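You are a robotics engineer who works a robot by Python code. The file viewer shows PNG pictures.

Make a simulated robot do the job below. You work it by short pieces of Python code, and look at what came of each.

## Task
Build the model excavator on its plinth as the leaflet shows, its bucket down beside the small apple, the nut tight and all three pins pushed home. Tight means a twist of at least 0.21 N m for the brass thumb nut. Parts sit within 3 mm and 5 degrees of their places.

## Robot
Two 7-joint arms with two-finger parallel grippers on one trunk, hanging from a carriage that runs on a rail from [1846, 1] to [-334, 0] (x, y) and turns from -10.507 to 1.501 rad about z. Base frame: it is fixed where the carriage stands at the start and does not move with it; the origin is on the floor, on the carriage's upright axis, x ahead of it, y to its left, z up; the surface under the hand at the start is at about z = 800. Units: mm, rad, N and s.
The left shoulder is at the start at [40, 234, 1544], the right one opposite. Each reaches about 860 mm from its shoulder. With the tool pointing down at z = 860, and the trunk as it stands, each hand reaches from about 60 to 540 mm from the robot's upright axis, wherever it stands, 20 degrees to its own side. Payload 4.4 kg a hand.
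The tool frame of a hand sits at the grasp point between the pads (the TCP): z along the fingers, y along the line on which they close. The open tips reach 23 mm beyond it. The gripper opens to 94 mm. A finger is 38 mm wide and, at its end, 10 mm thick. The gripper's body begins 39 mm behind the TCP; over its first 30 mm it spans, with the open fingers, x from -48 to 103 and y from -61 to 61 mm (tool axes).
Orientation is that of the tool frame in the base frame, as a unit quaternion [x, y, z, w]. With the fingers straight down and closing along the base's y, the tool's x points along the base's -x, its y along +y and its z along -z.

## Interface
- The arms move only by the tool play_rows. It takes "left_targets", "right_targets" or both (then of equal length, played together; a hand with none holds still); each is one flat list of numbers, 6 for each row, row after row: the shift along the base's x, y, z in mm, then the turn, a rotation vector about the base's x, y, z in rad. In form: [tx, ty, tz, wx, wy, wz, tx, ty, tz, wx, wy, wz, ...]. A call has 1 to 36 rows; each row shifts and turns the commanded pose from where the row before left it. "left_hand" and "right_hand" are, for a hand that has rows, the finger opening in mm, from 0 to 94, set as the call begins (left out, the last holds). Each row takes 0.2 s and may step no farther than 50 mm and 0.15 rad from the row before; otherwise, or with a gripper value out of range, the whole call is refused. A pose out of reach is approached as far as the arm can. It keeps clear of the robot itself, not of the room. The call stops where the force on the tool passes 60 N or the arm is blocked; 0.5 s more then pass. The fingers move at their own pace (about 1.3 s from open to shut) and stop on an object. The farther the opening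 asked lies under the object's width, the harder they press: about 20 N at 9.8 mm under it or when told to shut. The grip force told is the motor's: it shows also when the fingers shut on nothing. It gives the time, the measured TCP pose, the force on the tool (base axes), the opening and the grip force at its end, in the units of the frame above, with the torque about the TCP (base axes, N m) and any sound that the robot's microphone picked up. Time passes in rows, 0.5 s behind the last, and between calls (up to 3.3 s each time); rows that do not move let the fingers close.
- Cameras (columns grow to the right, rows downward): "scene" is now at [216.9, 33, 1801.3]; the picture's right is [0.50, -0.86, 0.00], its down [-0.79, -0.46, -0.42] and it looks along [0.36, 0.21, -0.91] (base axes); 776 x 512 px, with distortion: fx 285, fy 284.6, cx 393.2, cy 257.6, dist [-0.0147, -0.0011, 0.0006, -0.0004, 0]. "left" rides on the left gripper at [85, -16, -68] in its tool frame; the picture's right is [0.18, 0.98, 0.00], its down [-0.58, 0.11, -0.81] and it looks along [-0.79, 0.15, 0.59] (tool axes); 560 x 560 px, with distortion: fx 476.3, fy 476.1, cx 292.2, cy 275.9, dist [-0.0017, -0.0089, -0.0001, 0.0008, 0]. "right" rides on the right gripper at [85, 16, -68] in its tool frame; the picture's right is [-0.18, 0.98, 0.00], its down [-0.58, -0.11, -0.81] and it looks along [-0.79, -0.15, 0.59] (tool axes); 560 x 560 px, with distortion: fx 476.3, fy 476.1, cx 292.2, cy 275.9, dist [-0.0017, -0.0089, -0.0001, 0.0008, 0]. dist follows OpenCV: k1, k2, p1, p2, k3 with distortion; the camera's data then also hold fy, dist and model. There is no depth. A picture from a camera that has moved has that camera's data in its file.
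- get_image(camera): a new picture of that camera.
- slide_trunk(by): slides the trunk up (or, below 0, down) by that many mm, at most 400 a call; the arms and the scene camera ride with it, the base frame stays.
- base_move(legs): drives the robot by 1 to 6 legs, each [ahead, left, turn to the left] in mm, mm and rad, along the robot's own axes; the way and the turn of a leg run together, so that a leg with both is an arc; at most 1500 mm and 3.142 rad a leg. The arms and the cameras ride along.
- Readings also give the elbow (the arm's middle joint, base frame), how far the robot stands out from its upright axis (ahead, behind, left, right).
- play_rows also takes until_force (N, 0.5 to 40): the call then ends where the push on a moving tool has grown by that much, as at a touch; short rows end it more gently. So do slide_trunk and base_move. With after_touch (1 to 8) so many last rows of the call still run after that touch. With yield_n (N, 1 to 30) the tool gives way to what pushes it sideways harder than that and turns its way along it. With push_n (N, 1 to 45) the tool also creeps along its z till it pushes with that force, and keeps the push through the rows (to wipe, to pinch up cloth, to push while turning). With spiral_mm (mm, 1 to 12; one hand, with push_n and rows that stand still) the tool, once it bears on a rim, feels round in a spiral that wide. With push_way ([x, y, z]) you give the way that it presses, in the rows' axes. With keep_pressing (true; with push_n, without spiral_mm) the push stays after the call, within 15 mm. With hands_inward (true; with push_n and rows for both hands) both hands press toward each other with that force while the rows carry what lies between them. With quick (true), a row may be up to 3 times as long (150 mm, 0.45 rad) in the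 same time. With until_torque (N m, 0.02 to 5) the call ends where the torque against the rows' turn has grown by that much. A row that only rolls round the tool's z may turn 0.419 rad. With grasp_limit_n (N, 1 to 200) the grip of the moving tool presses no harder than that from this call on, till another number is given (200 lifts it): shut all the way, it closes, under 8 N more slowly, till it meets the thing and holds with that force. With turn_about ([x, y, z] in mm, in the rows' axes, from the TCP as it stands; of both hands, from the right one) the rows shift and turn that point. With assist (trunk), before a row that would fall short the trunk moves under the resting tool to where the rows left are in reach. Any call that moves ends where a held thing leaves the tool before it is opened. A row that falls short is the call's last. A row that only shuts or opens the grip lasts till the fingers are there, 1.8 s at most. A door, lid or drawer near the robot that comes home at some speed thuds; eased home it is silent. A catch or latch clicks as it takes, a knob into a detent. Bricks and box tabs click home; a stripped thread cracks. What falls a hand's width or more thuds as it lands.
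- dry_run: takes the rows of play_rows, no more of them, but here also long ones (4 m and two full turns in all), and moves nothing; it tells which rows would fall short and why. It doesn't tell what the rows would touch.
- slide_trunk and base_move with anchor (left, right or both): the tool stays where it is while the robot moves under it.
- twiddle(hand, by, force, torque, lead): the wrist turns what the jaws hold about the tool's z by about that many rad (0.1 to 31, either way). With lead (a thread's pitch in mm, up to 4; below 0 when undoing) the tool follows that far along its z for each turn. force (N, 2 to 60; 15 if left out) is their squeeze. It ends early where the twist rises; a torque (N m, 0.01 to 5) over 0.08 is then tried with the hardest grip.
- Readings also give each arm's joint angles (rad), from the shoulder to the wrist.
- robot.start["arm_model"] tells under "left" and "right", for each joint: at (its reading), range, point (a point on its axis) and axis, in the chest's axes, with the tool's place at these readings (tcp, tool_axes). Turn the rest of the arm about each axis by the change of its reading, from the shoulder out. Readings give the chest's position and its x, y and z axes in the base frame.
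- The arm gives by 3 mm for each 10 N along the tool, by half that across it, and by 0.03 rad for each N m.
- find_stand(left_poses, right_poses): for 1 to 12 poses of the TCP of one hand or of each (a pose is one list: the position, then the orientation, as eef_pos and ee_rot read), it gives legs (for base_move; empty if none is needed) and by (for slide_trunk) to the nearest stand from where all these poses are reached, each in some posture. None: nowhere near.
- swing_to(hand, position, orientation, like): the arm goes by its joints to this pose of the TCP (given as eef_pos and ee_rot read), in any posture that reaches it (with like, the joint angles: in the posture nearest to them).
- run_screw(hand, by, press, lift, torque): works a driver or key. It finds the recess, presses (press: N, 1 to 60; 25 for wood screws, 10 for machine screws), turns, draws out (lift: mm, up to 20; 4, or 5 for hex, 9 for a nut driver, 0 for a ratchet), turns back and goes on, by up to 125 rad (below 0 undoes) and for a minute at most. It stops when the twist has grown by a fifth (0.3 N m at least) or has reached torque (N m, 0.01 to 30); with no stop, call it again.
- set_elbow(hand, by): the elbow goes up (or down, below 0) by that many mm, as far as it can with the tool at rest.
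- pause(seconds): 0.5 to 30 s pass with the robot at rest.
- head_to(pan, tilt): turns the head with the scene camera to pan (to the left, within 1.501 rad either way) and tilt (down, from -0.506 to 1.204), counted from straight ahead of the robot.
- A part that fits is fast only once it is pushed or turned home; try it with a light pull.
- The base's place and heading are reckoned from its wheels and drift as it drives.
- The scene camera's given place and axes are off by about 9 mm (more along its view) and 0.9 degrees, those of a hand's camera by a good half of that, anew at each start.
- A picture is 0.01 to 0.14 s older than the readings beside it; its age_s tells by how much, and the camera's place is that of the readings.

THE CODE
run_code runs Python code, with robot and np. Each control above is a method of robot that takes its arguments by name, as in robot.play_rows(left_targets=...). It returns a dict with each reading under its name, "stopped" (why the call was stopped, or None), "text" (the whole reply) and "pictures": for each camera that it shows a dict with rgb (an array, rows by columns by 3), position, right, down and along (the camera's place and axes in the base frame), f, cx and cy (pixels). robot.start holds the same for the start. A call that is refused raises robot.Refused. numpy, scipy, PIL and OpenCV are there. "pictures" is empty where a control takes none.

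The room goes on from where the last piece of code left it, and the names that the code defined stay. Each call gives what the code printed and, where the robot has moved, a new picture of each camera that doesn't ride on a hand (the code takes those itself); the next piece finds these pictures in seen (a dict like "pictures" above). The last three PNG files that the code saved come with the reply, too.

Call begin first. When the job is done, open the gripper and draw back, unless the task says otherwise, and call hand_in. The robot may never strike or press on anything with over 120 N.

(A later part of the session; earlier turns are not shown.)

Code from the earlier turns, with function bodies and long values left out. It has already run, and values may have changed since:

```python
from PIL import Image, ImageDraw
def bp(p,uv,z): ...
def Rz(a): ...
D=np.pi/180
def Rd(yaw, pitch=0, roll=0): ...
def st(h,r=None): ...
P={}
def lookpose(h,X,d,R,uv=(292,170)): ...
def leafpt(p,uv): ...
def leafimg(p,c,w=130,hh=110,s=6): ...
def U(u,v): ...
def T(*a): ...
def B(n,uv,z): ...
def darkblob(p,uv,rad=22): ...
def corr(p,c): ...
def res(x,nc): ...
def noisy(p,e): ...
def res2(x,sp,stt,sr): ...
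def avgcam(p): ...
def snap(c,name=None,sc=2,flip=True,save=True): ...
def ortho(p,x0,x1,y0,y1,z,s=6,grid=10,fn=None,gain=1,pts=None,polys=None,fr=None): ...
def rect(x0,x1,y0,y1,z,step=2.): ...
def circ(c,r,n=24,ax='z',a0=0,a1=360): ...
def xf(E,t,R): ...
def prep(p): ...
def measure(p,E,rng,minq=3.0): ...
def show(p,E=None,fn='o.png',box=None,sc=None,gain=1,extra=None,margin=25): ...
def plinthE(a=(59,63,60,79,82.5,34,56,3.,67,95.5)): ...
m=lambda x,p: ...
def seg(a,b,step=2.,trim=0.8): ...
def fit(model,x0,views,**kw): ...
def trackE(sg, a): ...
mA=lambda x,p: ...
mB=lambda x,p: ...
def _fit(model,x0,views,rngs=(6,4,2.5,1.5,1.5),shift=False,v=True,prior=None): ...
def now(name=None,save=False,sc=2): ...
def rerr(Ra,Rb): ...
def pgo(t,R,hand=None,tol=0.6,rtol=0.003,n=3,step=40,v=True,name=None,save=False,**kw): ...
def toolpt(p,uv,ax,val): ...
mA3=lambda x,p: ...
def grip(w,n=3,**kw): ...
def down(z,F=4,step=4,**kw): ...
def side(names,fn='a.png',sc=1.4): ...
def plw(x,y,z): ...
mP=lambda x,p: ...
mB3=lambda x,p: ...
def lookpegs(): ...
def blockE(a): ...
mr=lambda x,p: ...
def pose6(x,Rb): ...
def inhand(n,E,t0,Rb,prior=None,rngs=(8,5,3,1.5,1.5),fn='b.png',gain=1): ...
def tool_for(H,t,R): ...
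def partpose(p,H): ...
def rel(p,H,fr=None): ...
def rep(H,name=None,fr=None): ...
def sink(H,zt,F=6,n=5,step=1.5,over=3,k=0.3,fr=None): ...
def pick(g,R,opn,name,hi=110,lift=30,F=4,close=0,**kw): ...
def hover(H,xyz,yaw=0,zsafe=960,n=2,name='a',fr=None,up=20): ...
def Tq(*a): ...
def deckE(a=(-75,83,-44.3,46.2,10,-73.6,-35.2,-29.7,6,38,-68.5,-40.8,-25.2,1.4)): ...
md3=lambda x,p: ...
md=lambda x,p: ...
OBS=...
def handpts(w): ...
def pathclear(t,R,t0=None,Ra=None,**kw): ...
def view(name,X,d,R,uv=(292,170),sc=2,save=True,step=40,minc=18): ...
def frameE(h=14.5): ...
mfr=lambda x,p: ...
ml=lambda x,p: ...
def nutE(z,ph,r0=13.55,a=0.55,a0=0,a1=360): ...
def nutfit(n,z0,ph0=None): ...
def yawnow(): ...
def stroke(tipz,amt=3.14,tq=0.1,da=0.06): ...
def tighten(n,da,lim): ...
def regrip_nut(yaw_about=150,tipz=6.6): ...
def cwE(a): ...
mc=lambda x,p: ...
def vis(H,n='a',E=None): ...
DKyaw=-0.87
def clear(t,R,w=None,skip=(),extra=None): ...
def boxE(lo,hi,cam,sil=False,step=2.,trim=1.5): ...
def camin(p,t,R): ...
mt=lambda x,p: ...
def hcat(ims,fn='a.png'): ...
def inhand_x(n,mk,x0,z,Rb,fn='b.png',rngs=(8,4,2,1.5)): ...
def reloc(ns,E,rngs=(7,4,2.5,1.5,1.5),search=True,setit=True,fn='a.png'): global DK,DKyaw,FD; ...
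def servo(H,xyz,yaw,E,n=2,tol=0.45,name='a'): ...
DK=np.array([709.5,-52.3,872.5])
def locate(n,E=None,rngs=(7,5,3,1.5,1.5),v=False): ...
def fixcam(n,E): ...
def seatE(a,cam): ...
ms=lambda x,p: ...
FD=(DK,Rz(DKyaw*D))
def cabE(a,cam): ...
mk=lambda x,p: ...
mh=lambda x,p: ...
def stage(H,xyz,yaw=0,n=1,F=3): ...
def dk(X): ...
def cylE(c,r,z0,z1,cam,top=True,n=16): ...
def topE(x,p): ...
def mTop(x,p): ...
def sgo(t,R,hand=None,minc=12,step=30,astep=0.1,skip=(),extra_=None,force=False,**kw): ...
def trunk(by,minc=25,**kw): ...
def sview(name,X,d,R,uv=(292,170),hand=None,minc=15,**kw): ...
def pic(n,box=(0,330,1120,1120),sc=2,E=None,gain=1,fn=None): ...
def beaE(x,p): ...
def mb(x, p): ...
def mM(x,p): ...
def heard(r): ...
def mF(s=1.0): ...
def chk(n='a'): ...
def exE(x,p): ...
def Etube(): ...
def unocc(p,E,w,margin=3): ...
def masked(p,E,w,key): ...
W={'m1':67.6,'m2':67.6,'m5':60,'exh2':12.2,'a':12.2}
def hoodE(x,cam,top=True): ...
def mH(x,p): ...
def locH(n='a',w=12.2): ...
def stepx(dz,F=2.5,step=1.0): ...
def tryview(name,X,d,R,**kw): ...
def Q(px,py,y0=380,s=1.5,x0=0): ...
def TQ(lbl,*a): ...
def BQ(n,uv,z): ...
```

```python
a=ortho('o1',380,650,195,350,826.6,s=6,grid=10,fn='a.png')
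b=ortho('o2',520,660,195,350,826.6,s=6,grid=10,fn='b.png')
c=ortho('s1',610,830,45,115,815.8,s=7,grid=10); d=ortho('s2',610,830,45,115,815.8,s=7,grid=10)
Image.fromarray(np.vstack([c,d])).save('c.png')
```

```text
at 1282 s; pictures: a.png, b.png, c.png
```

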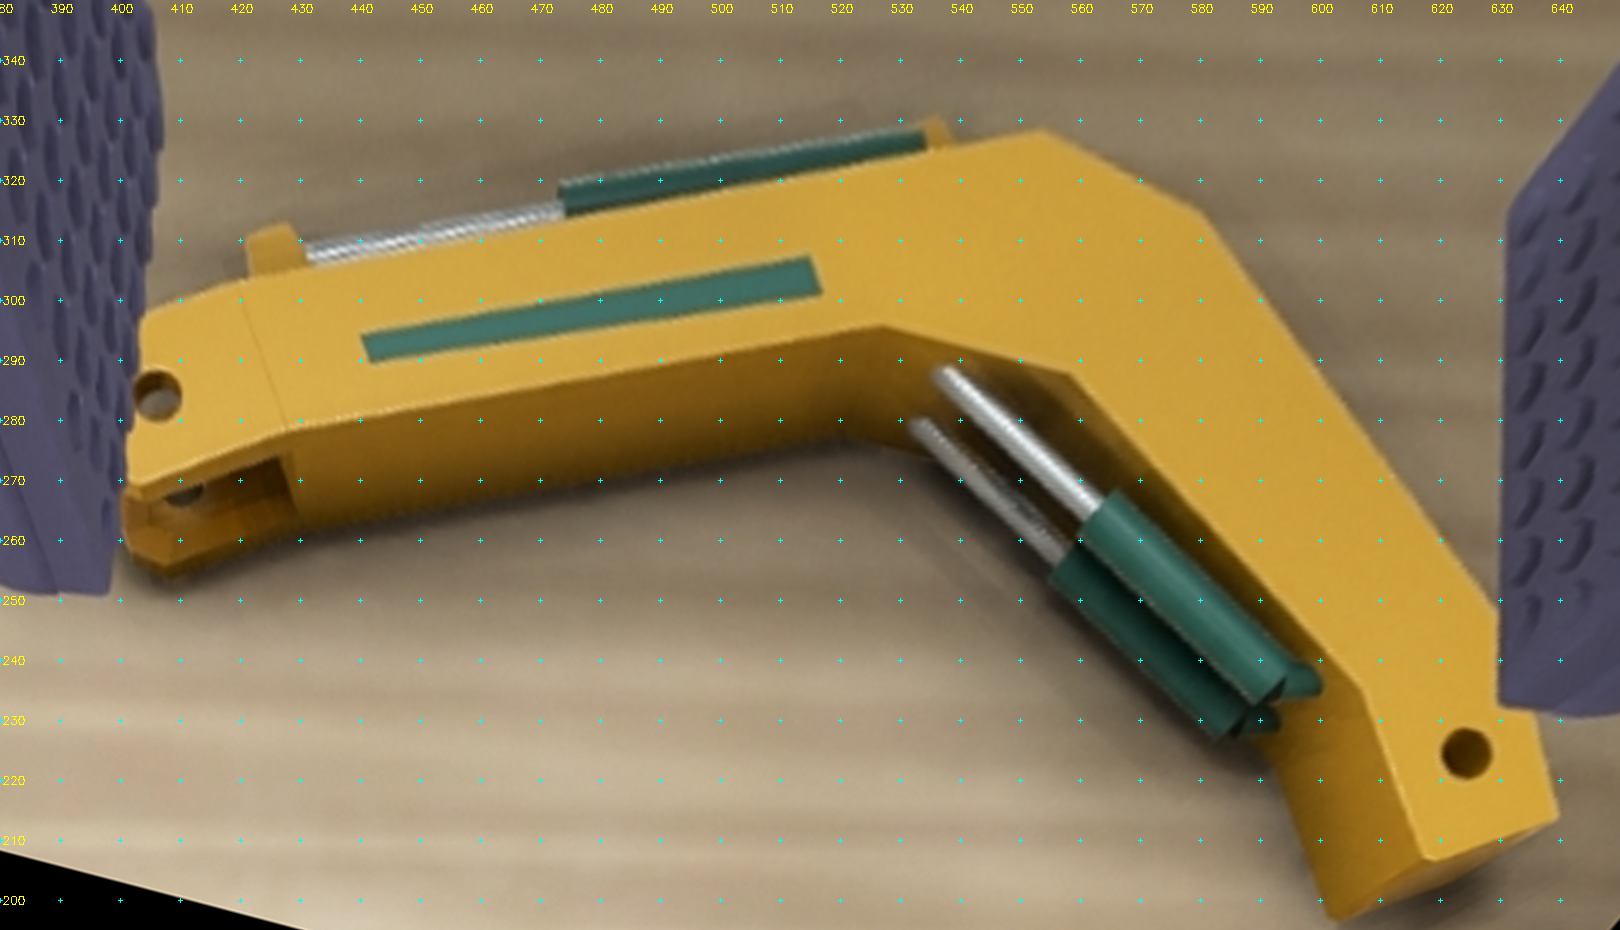

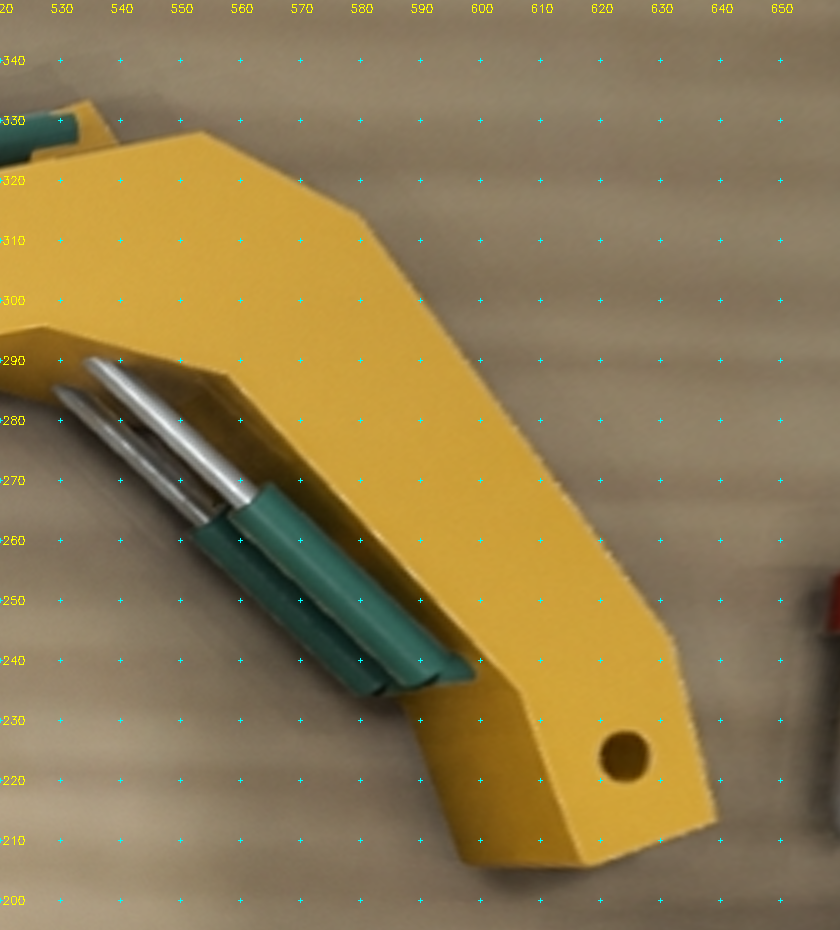

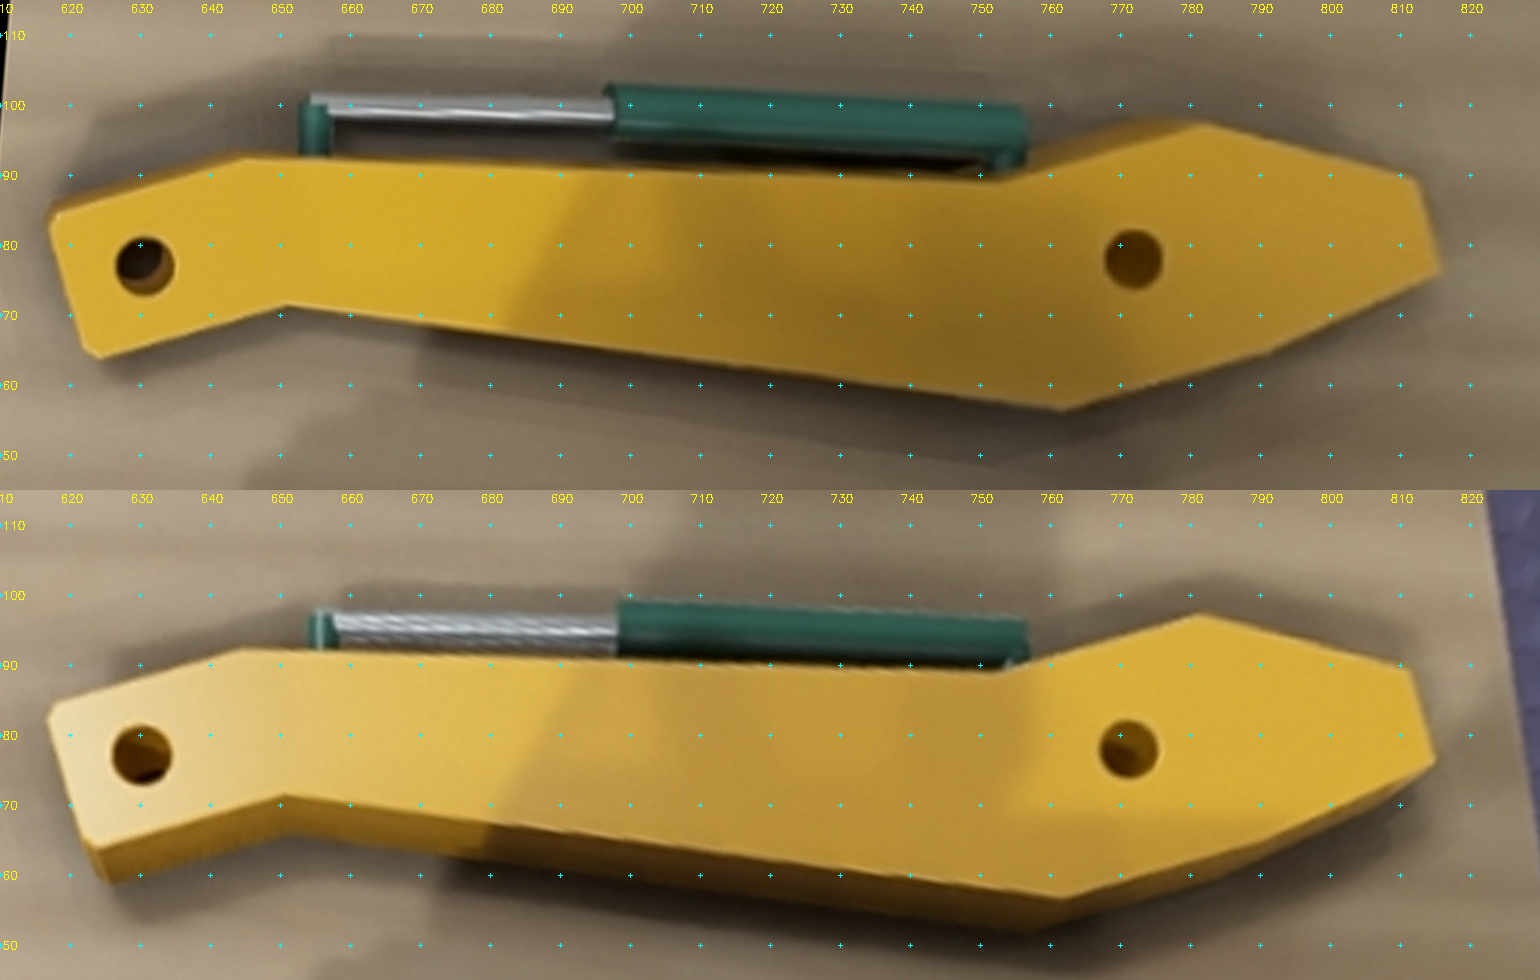

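```python
def polyE(V,z,closed=True,step=2.5,trim=1.5,skip=()):
    V=np.array(V,float).reshape(-1,2); n=len(V)
    return np.vstack([seg(np.r_[V[i],z],np.r_[V[(i+1)%n],z],step,trim) for i in range(n if closed else n-1) if i not in skip])
for k in ('o1','o2','o3','o4','s1','s2','k1','k2','g1','g2','g3'): W[k]=94
def nameof(p): return [n for n in P if isinstance(P[n],dict) and P[n].get('rgb') is p['rgb']][0]
fk=[BQ('o3',uv,826.4)[:2] for uv in ((563,657),(553,692),(613,748),(660,748))]; print(np.round(fk,1))
VB=[(639.5,213.3),(632.3,243),(579.8,314.2),(553.7,328),(420.3,303.5)]+[tuple(v) for v in fk]+[(427.7,278),(527,295.7),(558,287.6),(606.7,235),(617.7,205.8)]
def boomE(x): 
    z=x[0]; return np.vstack([polyE(x[8:],z),circ((x[1],x[2],z),x[5],16),circ((x[3],x[4],z),x[6],16)])
def mB(x,p): return masked(p,boomE(x),94,'boom')
x0=np.r_[826.6,624.2,224.3,406.5,284.2,4.2,4.2,0,np.ravel(VB)]
xb=fit(mB,x0,['o1','o2','o3','o4'],shift=True,rngs=(3,2,1.5,1.5),prior=[.01]*8+[.3]*len(np.ravel(VB)))
VS=[(616.8,82.5),(622.2,65),(624,63.8),(650.7,71.5),(761.8,56.5),(791,64.8),(815.3,76.3),(812,89),(781.8,97.3),(753,89),(644.5,92.4),(618.5,84.7)]
def stickE(x):
    z=x[0]; return np.vstack([polyE(x[8:],z,skip=(1,11)),circ((x[1],x[2],z),x[5],16),circ((x[3],x[4],z),x[6],16)])
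x0=np.r_[815.8,630.4,77.1,771.6,77.9,4.2,4.2,0,np.ravel(VS)]
xs=fit(lambda x,p: masked(p,stickE(x),94,'st'),x0,['s1','s2'],shift=True,rngs=(3,2,1.5,1.5),prior=[.01]*8+[.3]*len(np.ravel(VS)))
def angs(V):
    V=np.array(V).reshape(-1,2); d=np.roll(V,-1,0)-V; return [(round(float(np.hypot(*a)),1),round(float(np.degrees(np.arctan2(a[1],a[0]))),1)) for a in d]
print(angs(xb[8:])); print(angs(xs[8:]))
print('L1',np.hypot(*(xb[1:3]-xb[3:5])),'L2',np.hypot(*(xs[1:3]-xs[3:5])))
show('o1',boomE(xb),'a.png',sc=3); show('s2',stickE(xs),'b.png',sc=4)
```

```text
[[394.4 293.7]
 [391.3 286.7]
 [397.2 271.9]
 [403.7 269.3]]
fit [826.885 623.894 224.136 406.258 283.642   4.06    4.104  -0.    639.279 213.258 631.61  243.979 579.873 314.154 553.598 328.048 420.557 303.538 393.943
 294.125 391.414 287.846 397.002 271.887 403.204 268.731 427.241 277.583 527.153 295.504 557.788 287.264 606.23  234.952 616.961 205.67 ] n 645 inl 0.96 med 0.10 ('shifts', [[-0.18, 0.03, -0.13], [0.19, 0.19, -0.12], [-0.15, 0.35, 0.3], [0.17, -0.57, -0.05]])
fit [816.102 630.524  76.957 771.458  77.934   4.082   4.024   0.    616.714  82.475 621.828  64.891 624.032  63.69  650.857  71.421 761.933  56.503 790.641
  64.896 815.327  75.963 811.598  89.47  781.949  97.332 753.003  89.227 644.787  92.381 618.481  84.767] n 389 inl 0.98 med 0.10 ('shifts', [[-0.14, -0.02, -0.22], [0.14, 0.02, 0.22]])
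[(31.7, 104.0), (87.2, 126.4), (29.7, 152.1), (135.3, -169.6), (28.2, -160.5), (6.8, -111.9), (16.9, -70.7), (7.0, -27.0), (25.6, 20.2), (101.5, 10.2), (31.7, -15.1), (71.3, -47.2), (31.2, -69.9), (23.6, 18.8)]
[(18.3, -73.8), (2.5, -28.6), (27.9, 16.1), (112.1, -7.6), (29.9, 16.3), (27.1, 24.1), (14.0, 105.4), (30.7, 165.1), (30.1, -164.4), (108.3, 178.3), (27.4, -163.9), (2.9, -127.6)]
L1 225.6248784960259 L2 140.9373942078647
at 1282 s; pictures: a.png, b.png
```

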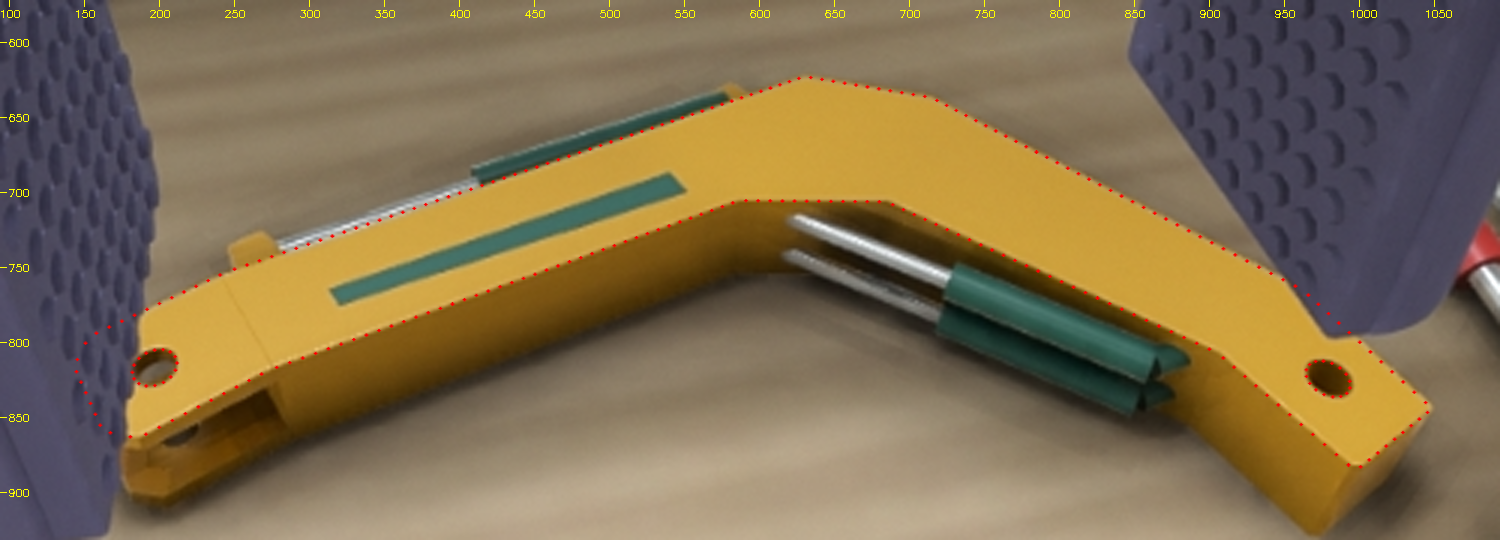

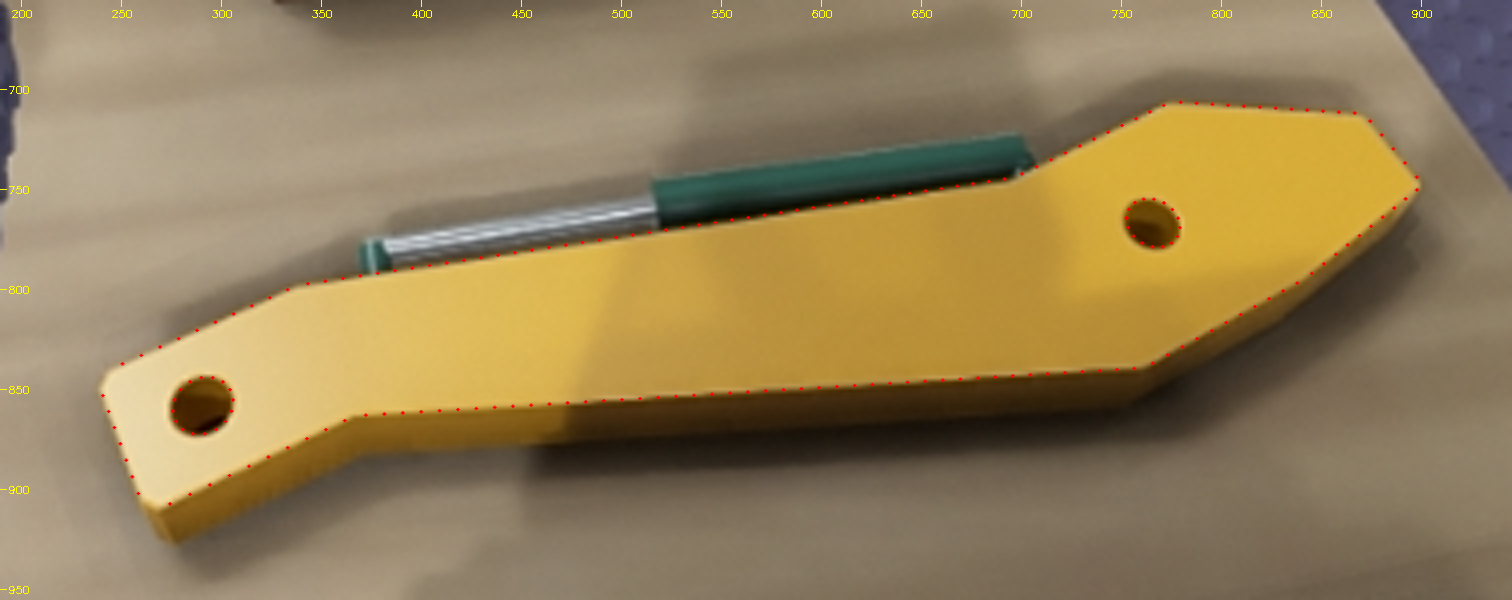

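```python
OBS['plinth']=(381,806,-120,17,826); OBS['pinblock']=(643,750,151,189,835); OBS['pinup']=(687,705,161,179,852)
OBS['bucket']=(510,588,60,113,883); OBS['stick']=(615,817,55,104,817); OBS['boom']=(390,642,204,340,828); OBS['apple']=(388,452,45,110,853)
sgo([560,120,980],Rd(20,0))
trunk(110)
sgo([480,-50,1060],Rd(0,0))
tryview('g4',[560,-60,830],330,Rd(0,5))
tryview('g5',[590,-60,850],400,Rd(88,0))
tryview('g6',[660,-62,890],200,Rd(75,5))
```

```text
right t 1285.2 pos [ 559.9  119.1 1085.6] yaw 20.1 z [ 0.    -0.002 -1.   ] F [0.4, -0.6, -0.1] T [0.02, 0.0, 0.01] w 93.6 gf 0.1 stop None
    j [0.876, -0.038, -1.646, 1.927, 0.899, -1.766, 1.557] elb [646.0, -193.0, 1203.3] out [637.0, 94.0, 305.0, 294.0] base [324.0, 5.1, -0.019] chest z 1446.1
g4 [415.4 -35.9 999. ] (123.0, 'gear')
g5 right hand would fall short: row 8, 9 (row 8: joint 4 at its end (1 is at the shoulder); short by 23.0 mm and 0.14 rad; the last pose is in reach with the trunk moved by 50.0 mm; with assist the robot looks for a place from which the rows are in reac
g6 fell short 4.1 0.005
at 1292 s; pictures: scene, g4.png
```

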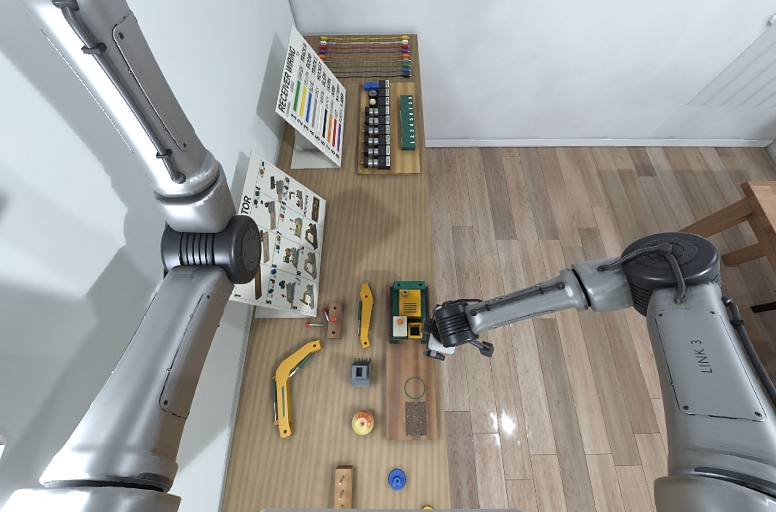

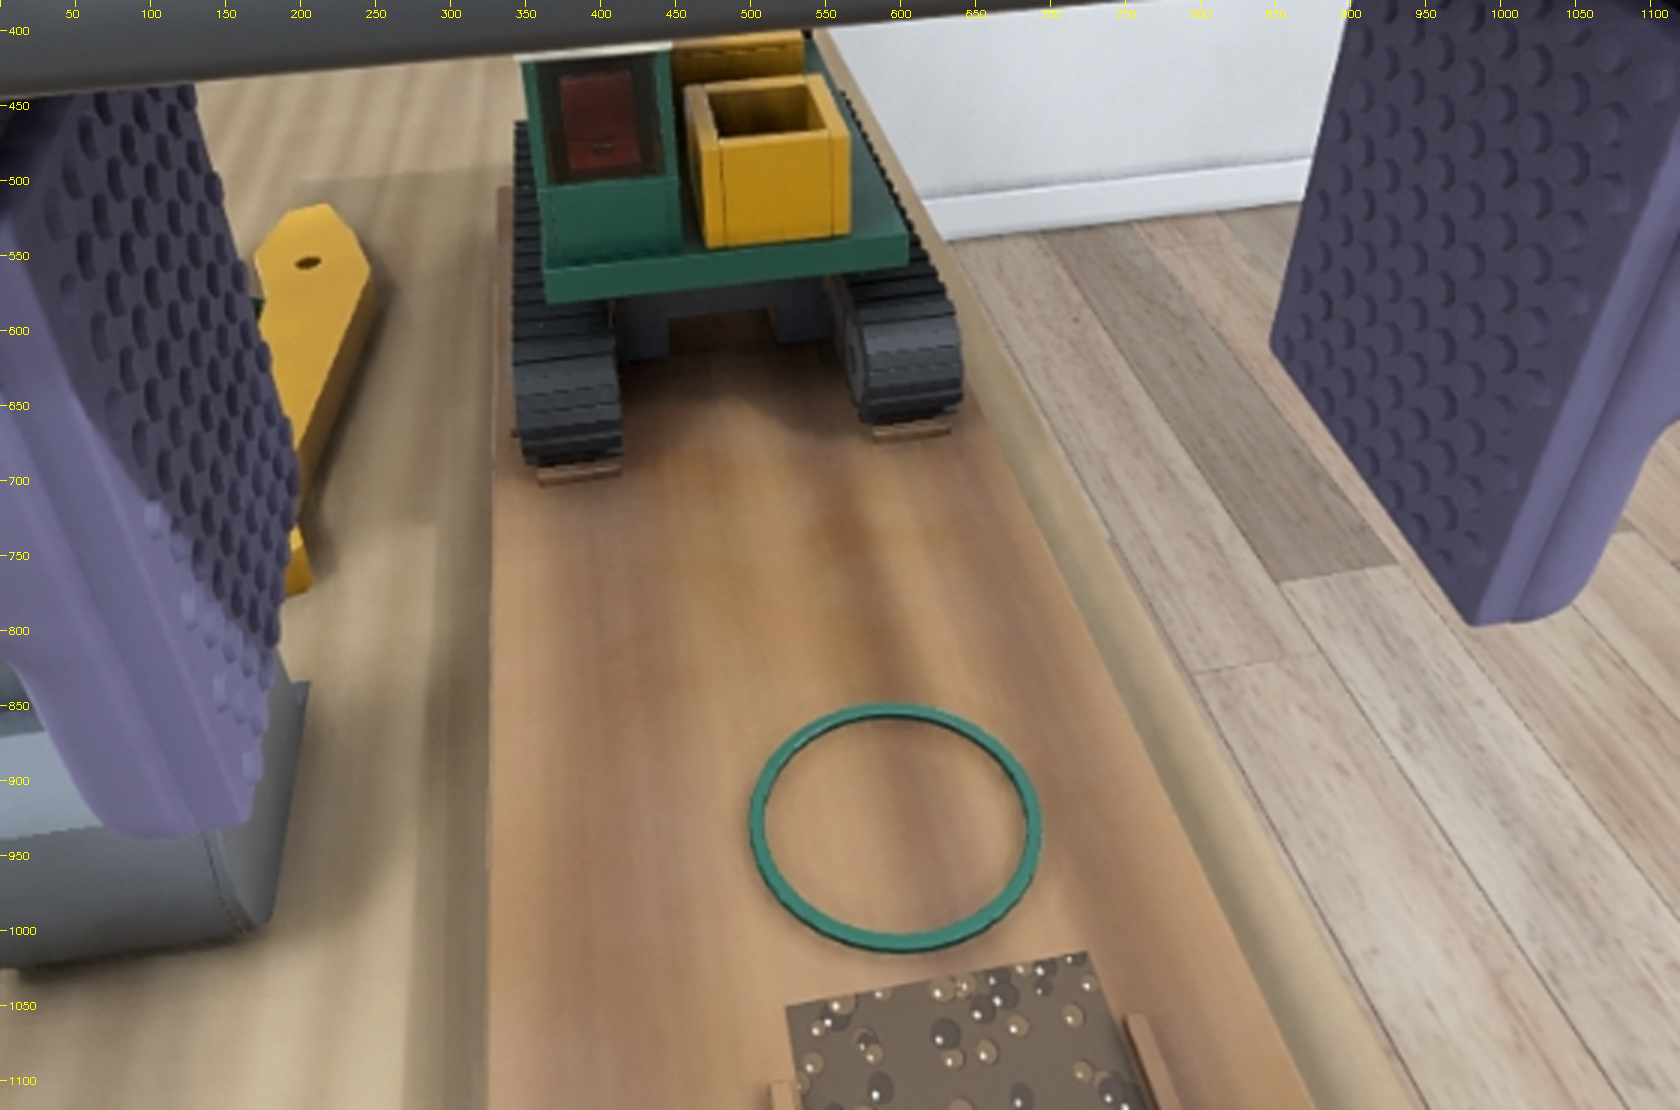

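```python
p=now('g6'); W['g4']=W['g6']=94; st('right')
def deckE(cam,xx=None):
    E=[rect(-73.9,-35.3,-30.1,6.3,38.0)]
    if cam[0]<-75: E+=[seg((-75,-44.7,10),(-75,46.8,10)),seg((-75,-44.7,0),(-75,46.8,0)),seg((-73.9,-30.1,10),(-73.9,6.3,10)),seg((-73.9,-30.1,10),(-73.9,-30.1,38))]
    if cam[1]<-46: E+=[seg((-75,-44.7,10),(83,-44.7,10)),seg((-75,-44.7,0),(83,-44.7,0)),seg((-73.9,-30.1,10),(-35.3,-30.1,10)),circ((-55.1,-30.1,24.8),4.2,16,ax='y')]
    else: E+=[seg((-75,-44.7,10),(50,-44.7,10))]
    return np.vstack(E)
def padE(cam): return np.vstack([rect(-40.8,40.8,-27.75,27.75,0.3),circ((75.4,0,2.3),29,40)])
def mJ(x,p):
    n=nameof(p); dk_=x[:3]; Rk=Rz(x[3]*D); pd=x[4:7]; Rp=Rz(x[7]*D); E=[]
    if n in('g3','g4','g6'): E.append(xf(deckE(camin(P[n],*FD)),dk_,Rk))
    if n in('g1','g2','g4'): E.append(xf(np.vstack([rect(-40.8,40.8,-27.75,27.75,0.3)]),pd,Rp))
    xa,xb_={'g1':(-45,120),'g2':(-45,150),'g3':(120,185),'g4':(30,185),'g6':(170,320)}[n]
    E.append(xf(seg((xa,x[8],0),(xb_,x[8],0),3),pd,Rp))
    if n in('g1','g2','g3','g4'): E.append(xf(seg((max(xa,10),x[9],0),(xb_,x[9],0),3),pd,Rp))
    return masked(p,np.vstack(E),94,'J')
x0=np.r_[DK,DKyaw,432.8,-62.85,821.3,-0.4,-55.3,79.5]
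xj=fit(mJ,x0,['g1','g2','g3','g4','g6'],shift=True,rngs=(7,5,3,2,1.5,1.5),prior=[.01]*10)
for n in ('g4','g6','g3'): pic(n,box=(0,380,1120,1120),sc=3,E=mJ(xj,P[n]))
```

```text
right t 1292.5 pos [ 638.  -113.5  966.9] yaw 75.0 z [ 0.021  0.087 -0.996] F [0.6, -0.2, -0.2] T [-0.01, -0.01, 0.01] w 93.6 gf 0.1 stop None
    j [1.22, 0.499, -2.208, 2.0, 0.817, -0.965, 0.506] elb [671.9, -396.0, 1309.3] out [637.0, 94.0, 305.0, 470.0] base [324.0, 5.1, -0.019] chest z 1443.5
fit [708.583 -52.802 872.594  -0.581 432.457 -62.963 821.073  -0.276 -55.711  79.247] n 1491 inl 0.78 med 0.25 ('shifts', [[-0.31, 0.36, -0.53], [-0.22, -0.17, 0.15], [0.13, -0.17, 0.09], [0.5, -0.18, 0.06], [-0.09, 0.16, 0.23]])
at 1292 s; pictures: scene, g4.png, g6.png, g3.png
```

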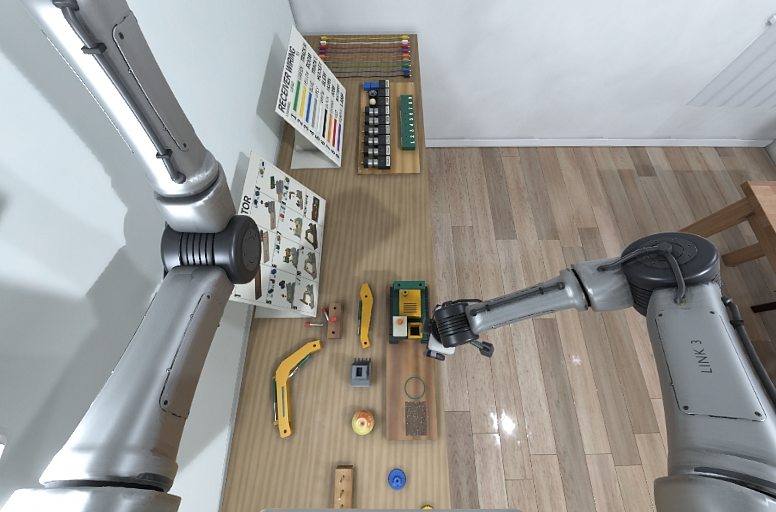

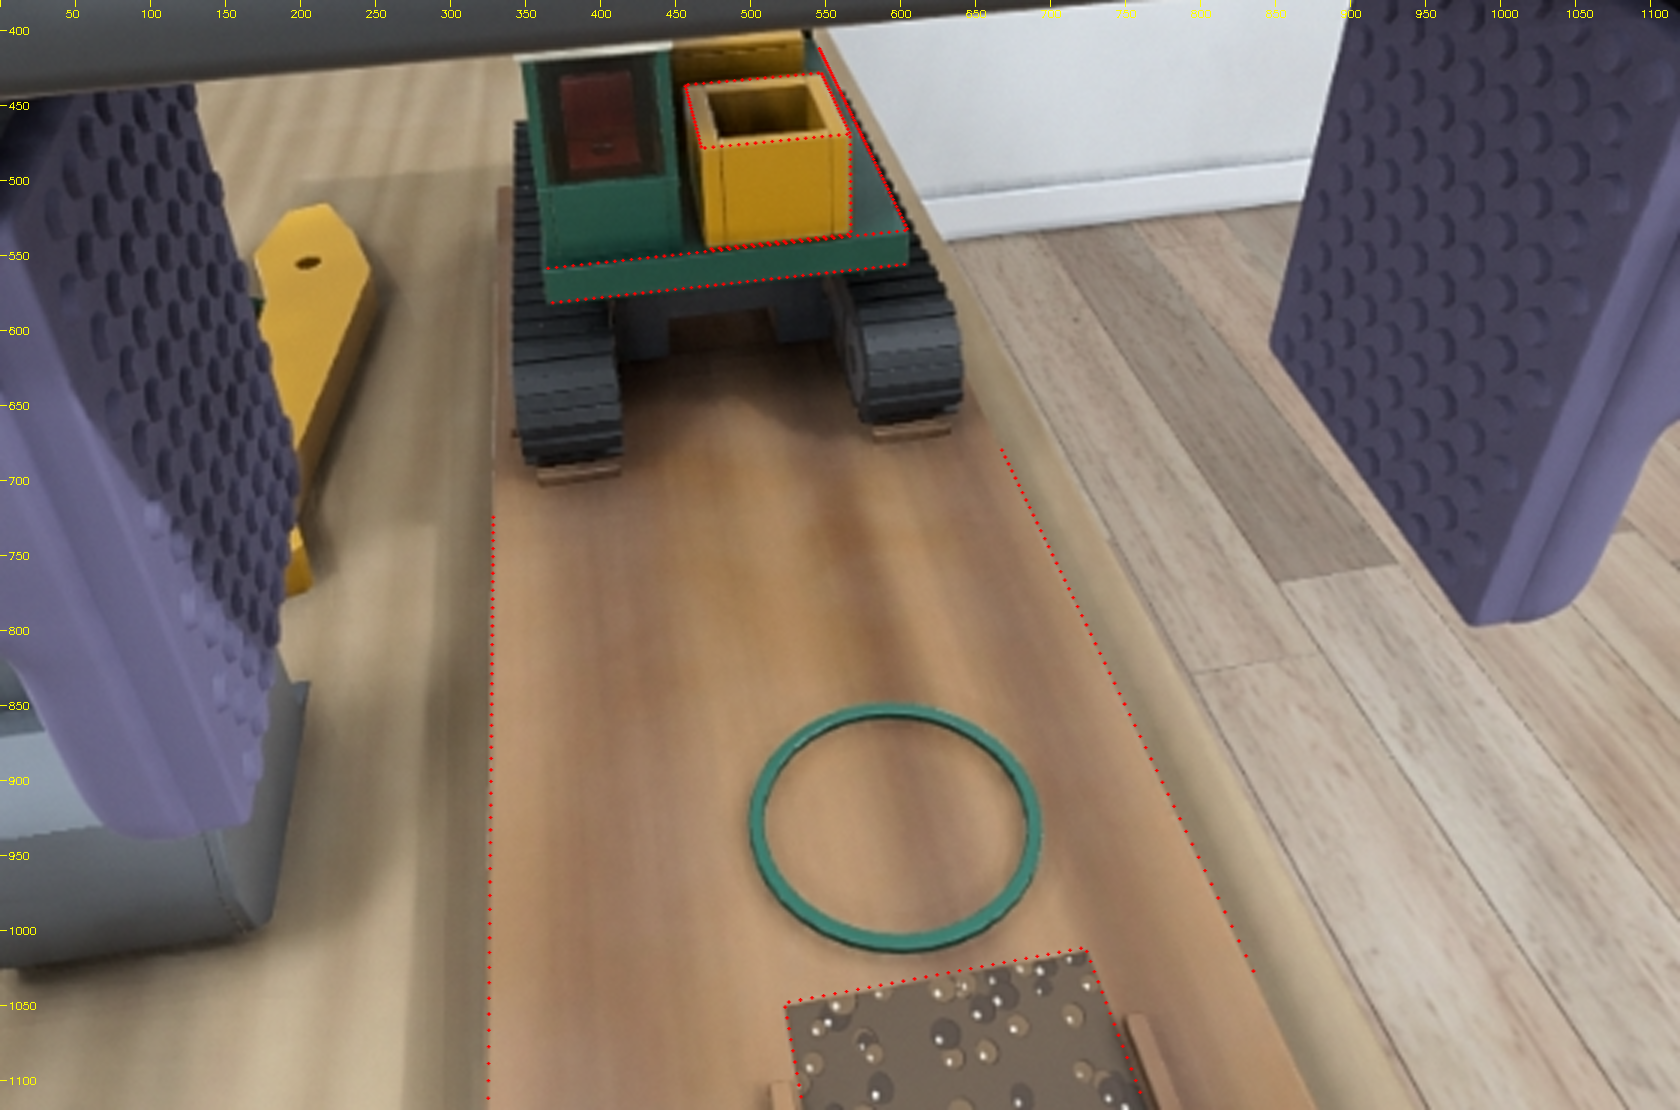

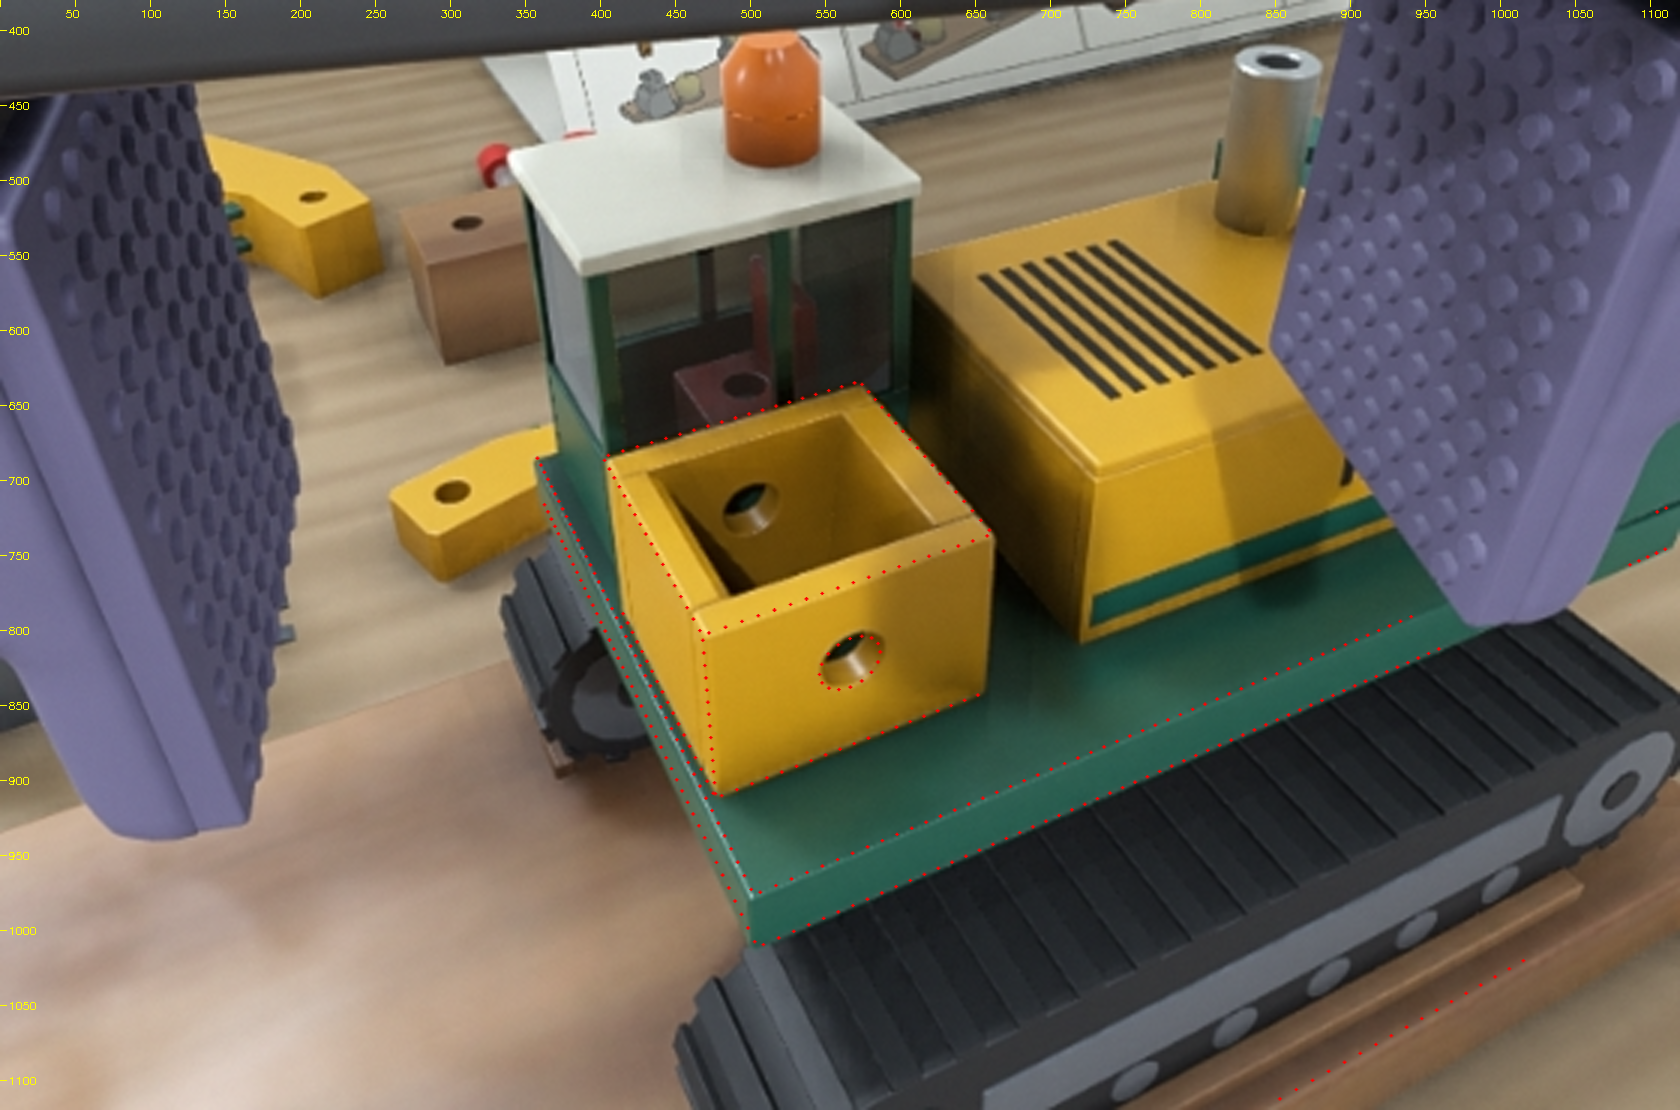

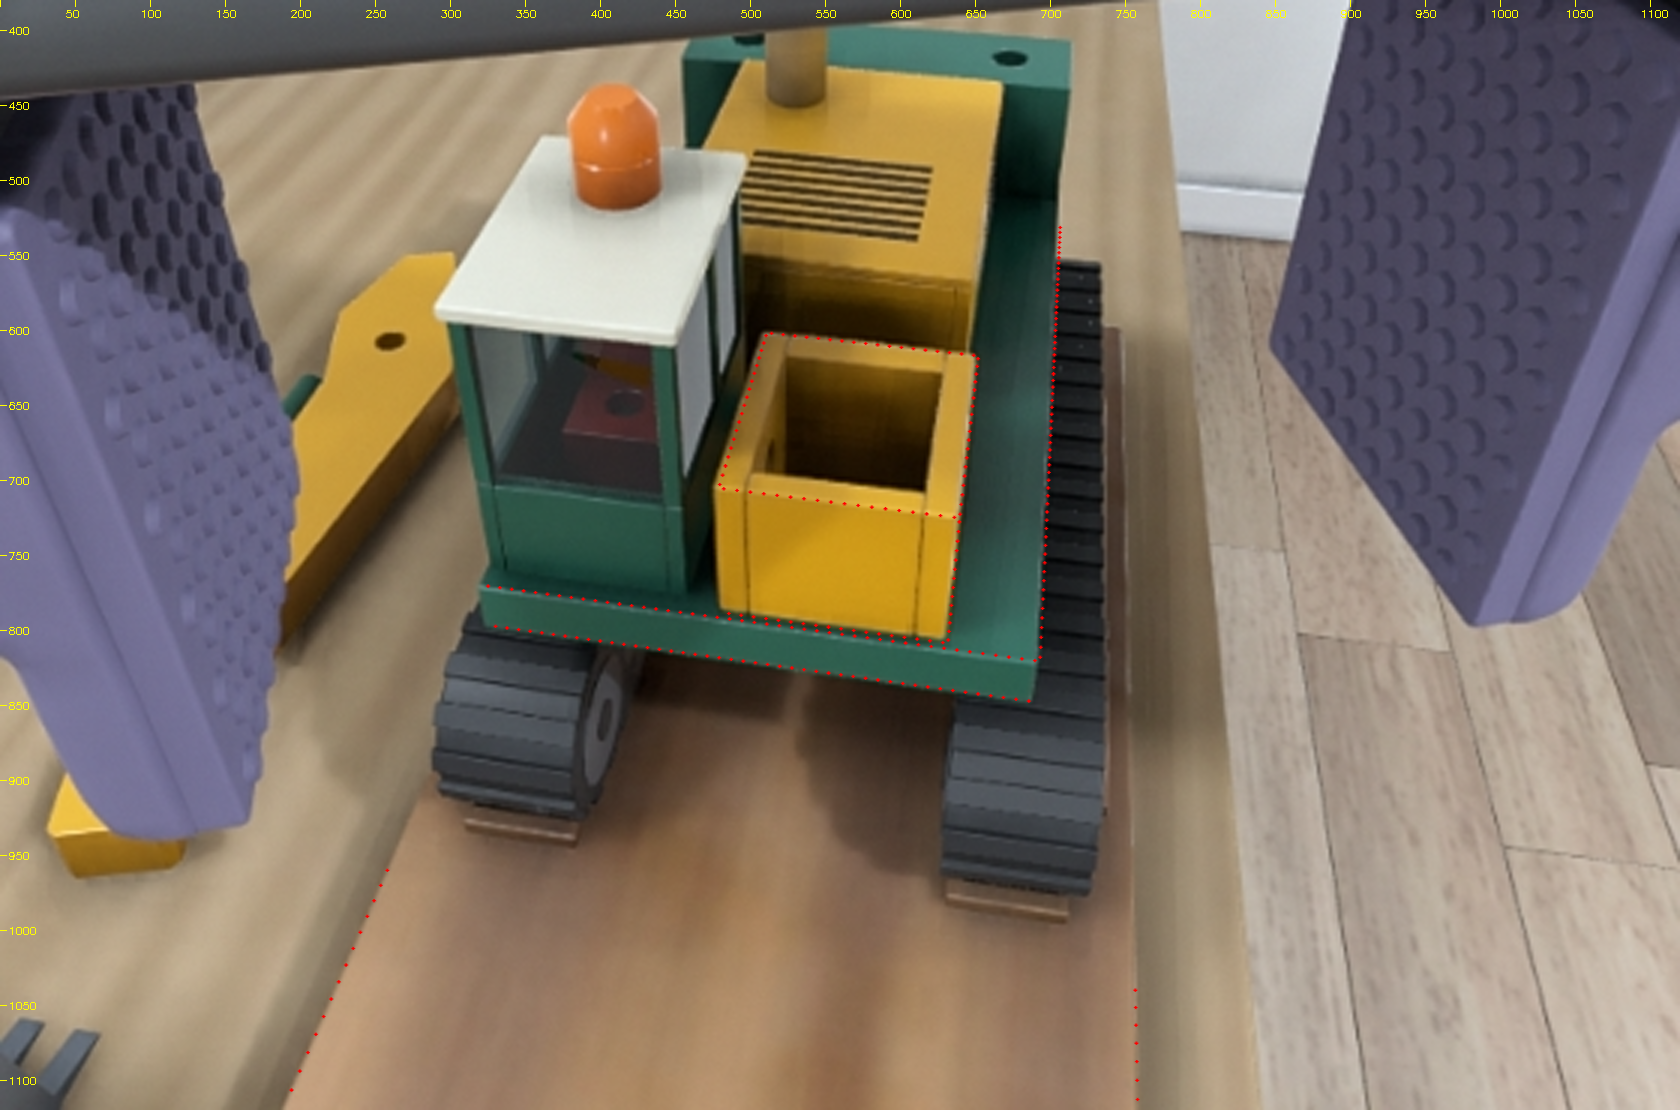

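```python
DK=xj[:3].copy(); DKyaw=xj[3]; FD=(DK,Rz(DKyaw*D)); FR=FD; PAD=(xj[4:7].copy(),Rz(xj[7]*D))
def buckE(q,cam):
    sx,sy,h,hz,hr,by,bh,bx1,bx0,bxb,bzb,iy,ix=q
    E=[seg((-sx,s*sy,h),(sx,s*sy,h)) for s in(-1,1)]+[seg((a*sx,s*sy,h),(a*sx,s*iy,h)) for s in(-1,1) for a in(-1,1)]
    if cam[1]<-40:
        E+=[circ((0,-sy,hz),hr,18,ax='y'),seg((-sx,-sy,h),(-sx,-sy,bh+2)),seg((sx,-sy,h),(sx,-sy,bh+8)),seg((bx0,-by,bh),(bx1,-by,bh)),seg((bx1,-by,bh),(bx1,-by,8)),seg((bx0,-by,bh),(bxb,-by,bzb)),seg((-20,-by,0),(bx1,-by,0)),seg((-sx,iy,h),(sx,iy,h)),seg((-sx,-iy,h),(sx,-iy,h))]
    else:
        E+=[seg((bx0,s*by,bh),(bx1 if 0 else 0,s*by,bh)) for s in(-1,1)]+[seg((bx0,s*by,bh),(bxb,s*by,bzb)) for s in(-1,1)]+[seg((bx0,-by,bh),(bx0,by,bh)),seg((bxb,-by,bzb),(bxb,by,bzb)),seg((ix,-iy,h-2),(ix,iy,h-2)),seg((-ix,-iy,h-2),(-ix,iy,h-2))]
    return np.vstack(E)
def mK(x,p):
    t=np.r_[x[:2],800.7]; R=Rz(x[2]*D); return xf(buckE(x[3:],camin(p,[551.7,86.4,800.7],np.eye(3))),t,R)
print(TQ('hole','k1',(951,436),'k1',(951,436)) if 0 else '')
x0=[551.7,86.4,-0.9,15.7,18.1,81.4,69.5,4.1,24.8,55.3,18,-22,-35,43.6,8.2,11.5]
xk=fit(mK,x0,['k1','k2'],shift=True,rngs=(6,4,2.5,1.5,1.5),prior=[.01]*16)
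show('k1',mK(xk,P['k1']),'a.png',sc=4); show('k2',mK(xk,P['k2']),'b.png',sc=4)
```

```text
fit [551.446  86.244  -0.877  15.844  18.299  81.781  72.018   4.262  24.718  55.972  19.44  -21.914 -34.739  43.401   7.855  11.311] n 324 inl 0.86 med 0.17 ('shifts', [[-0.13, 0.17, 0.08], [0.13, -0.17, 0.12]])
at 1292 s; pictures: a.png, b.png
```

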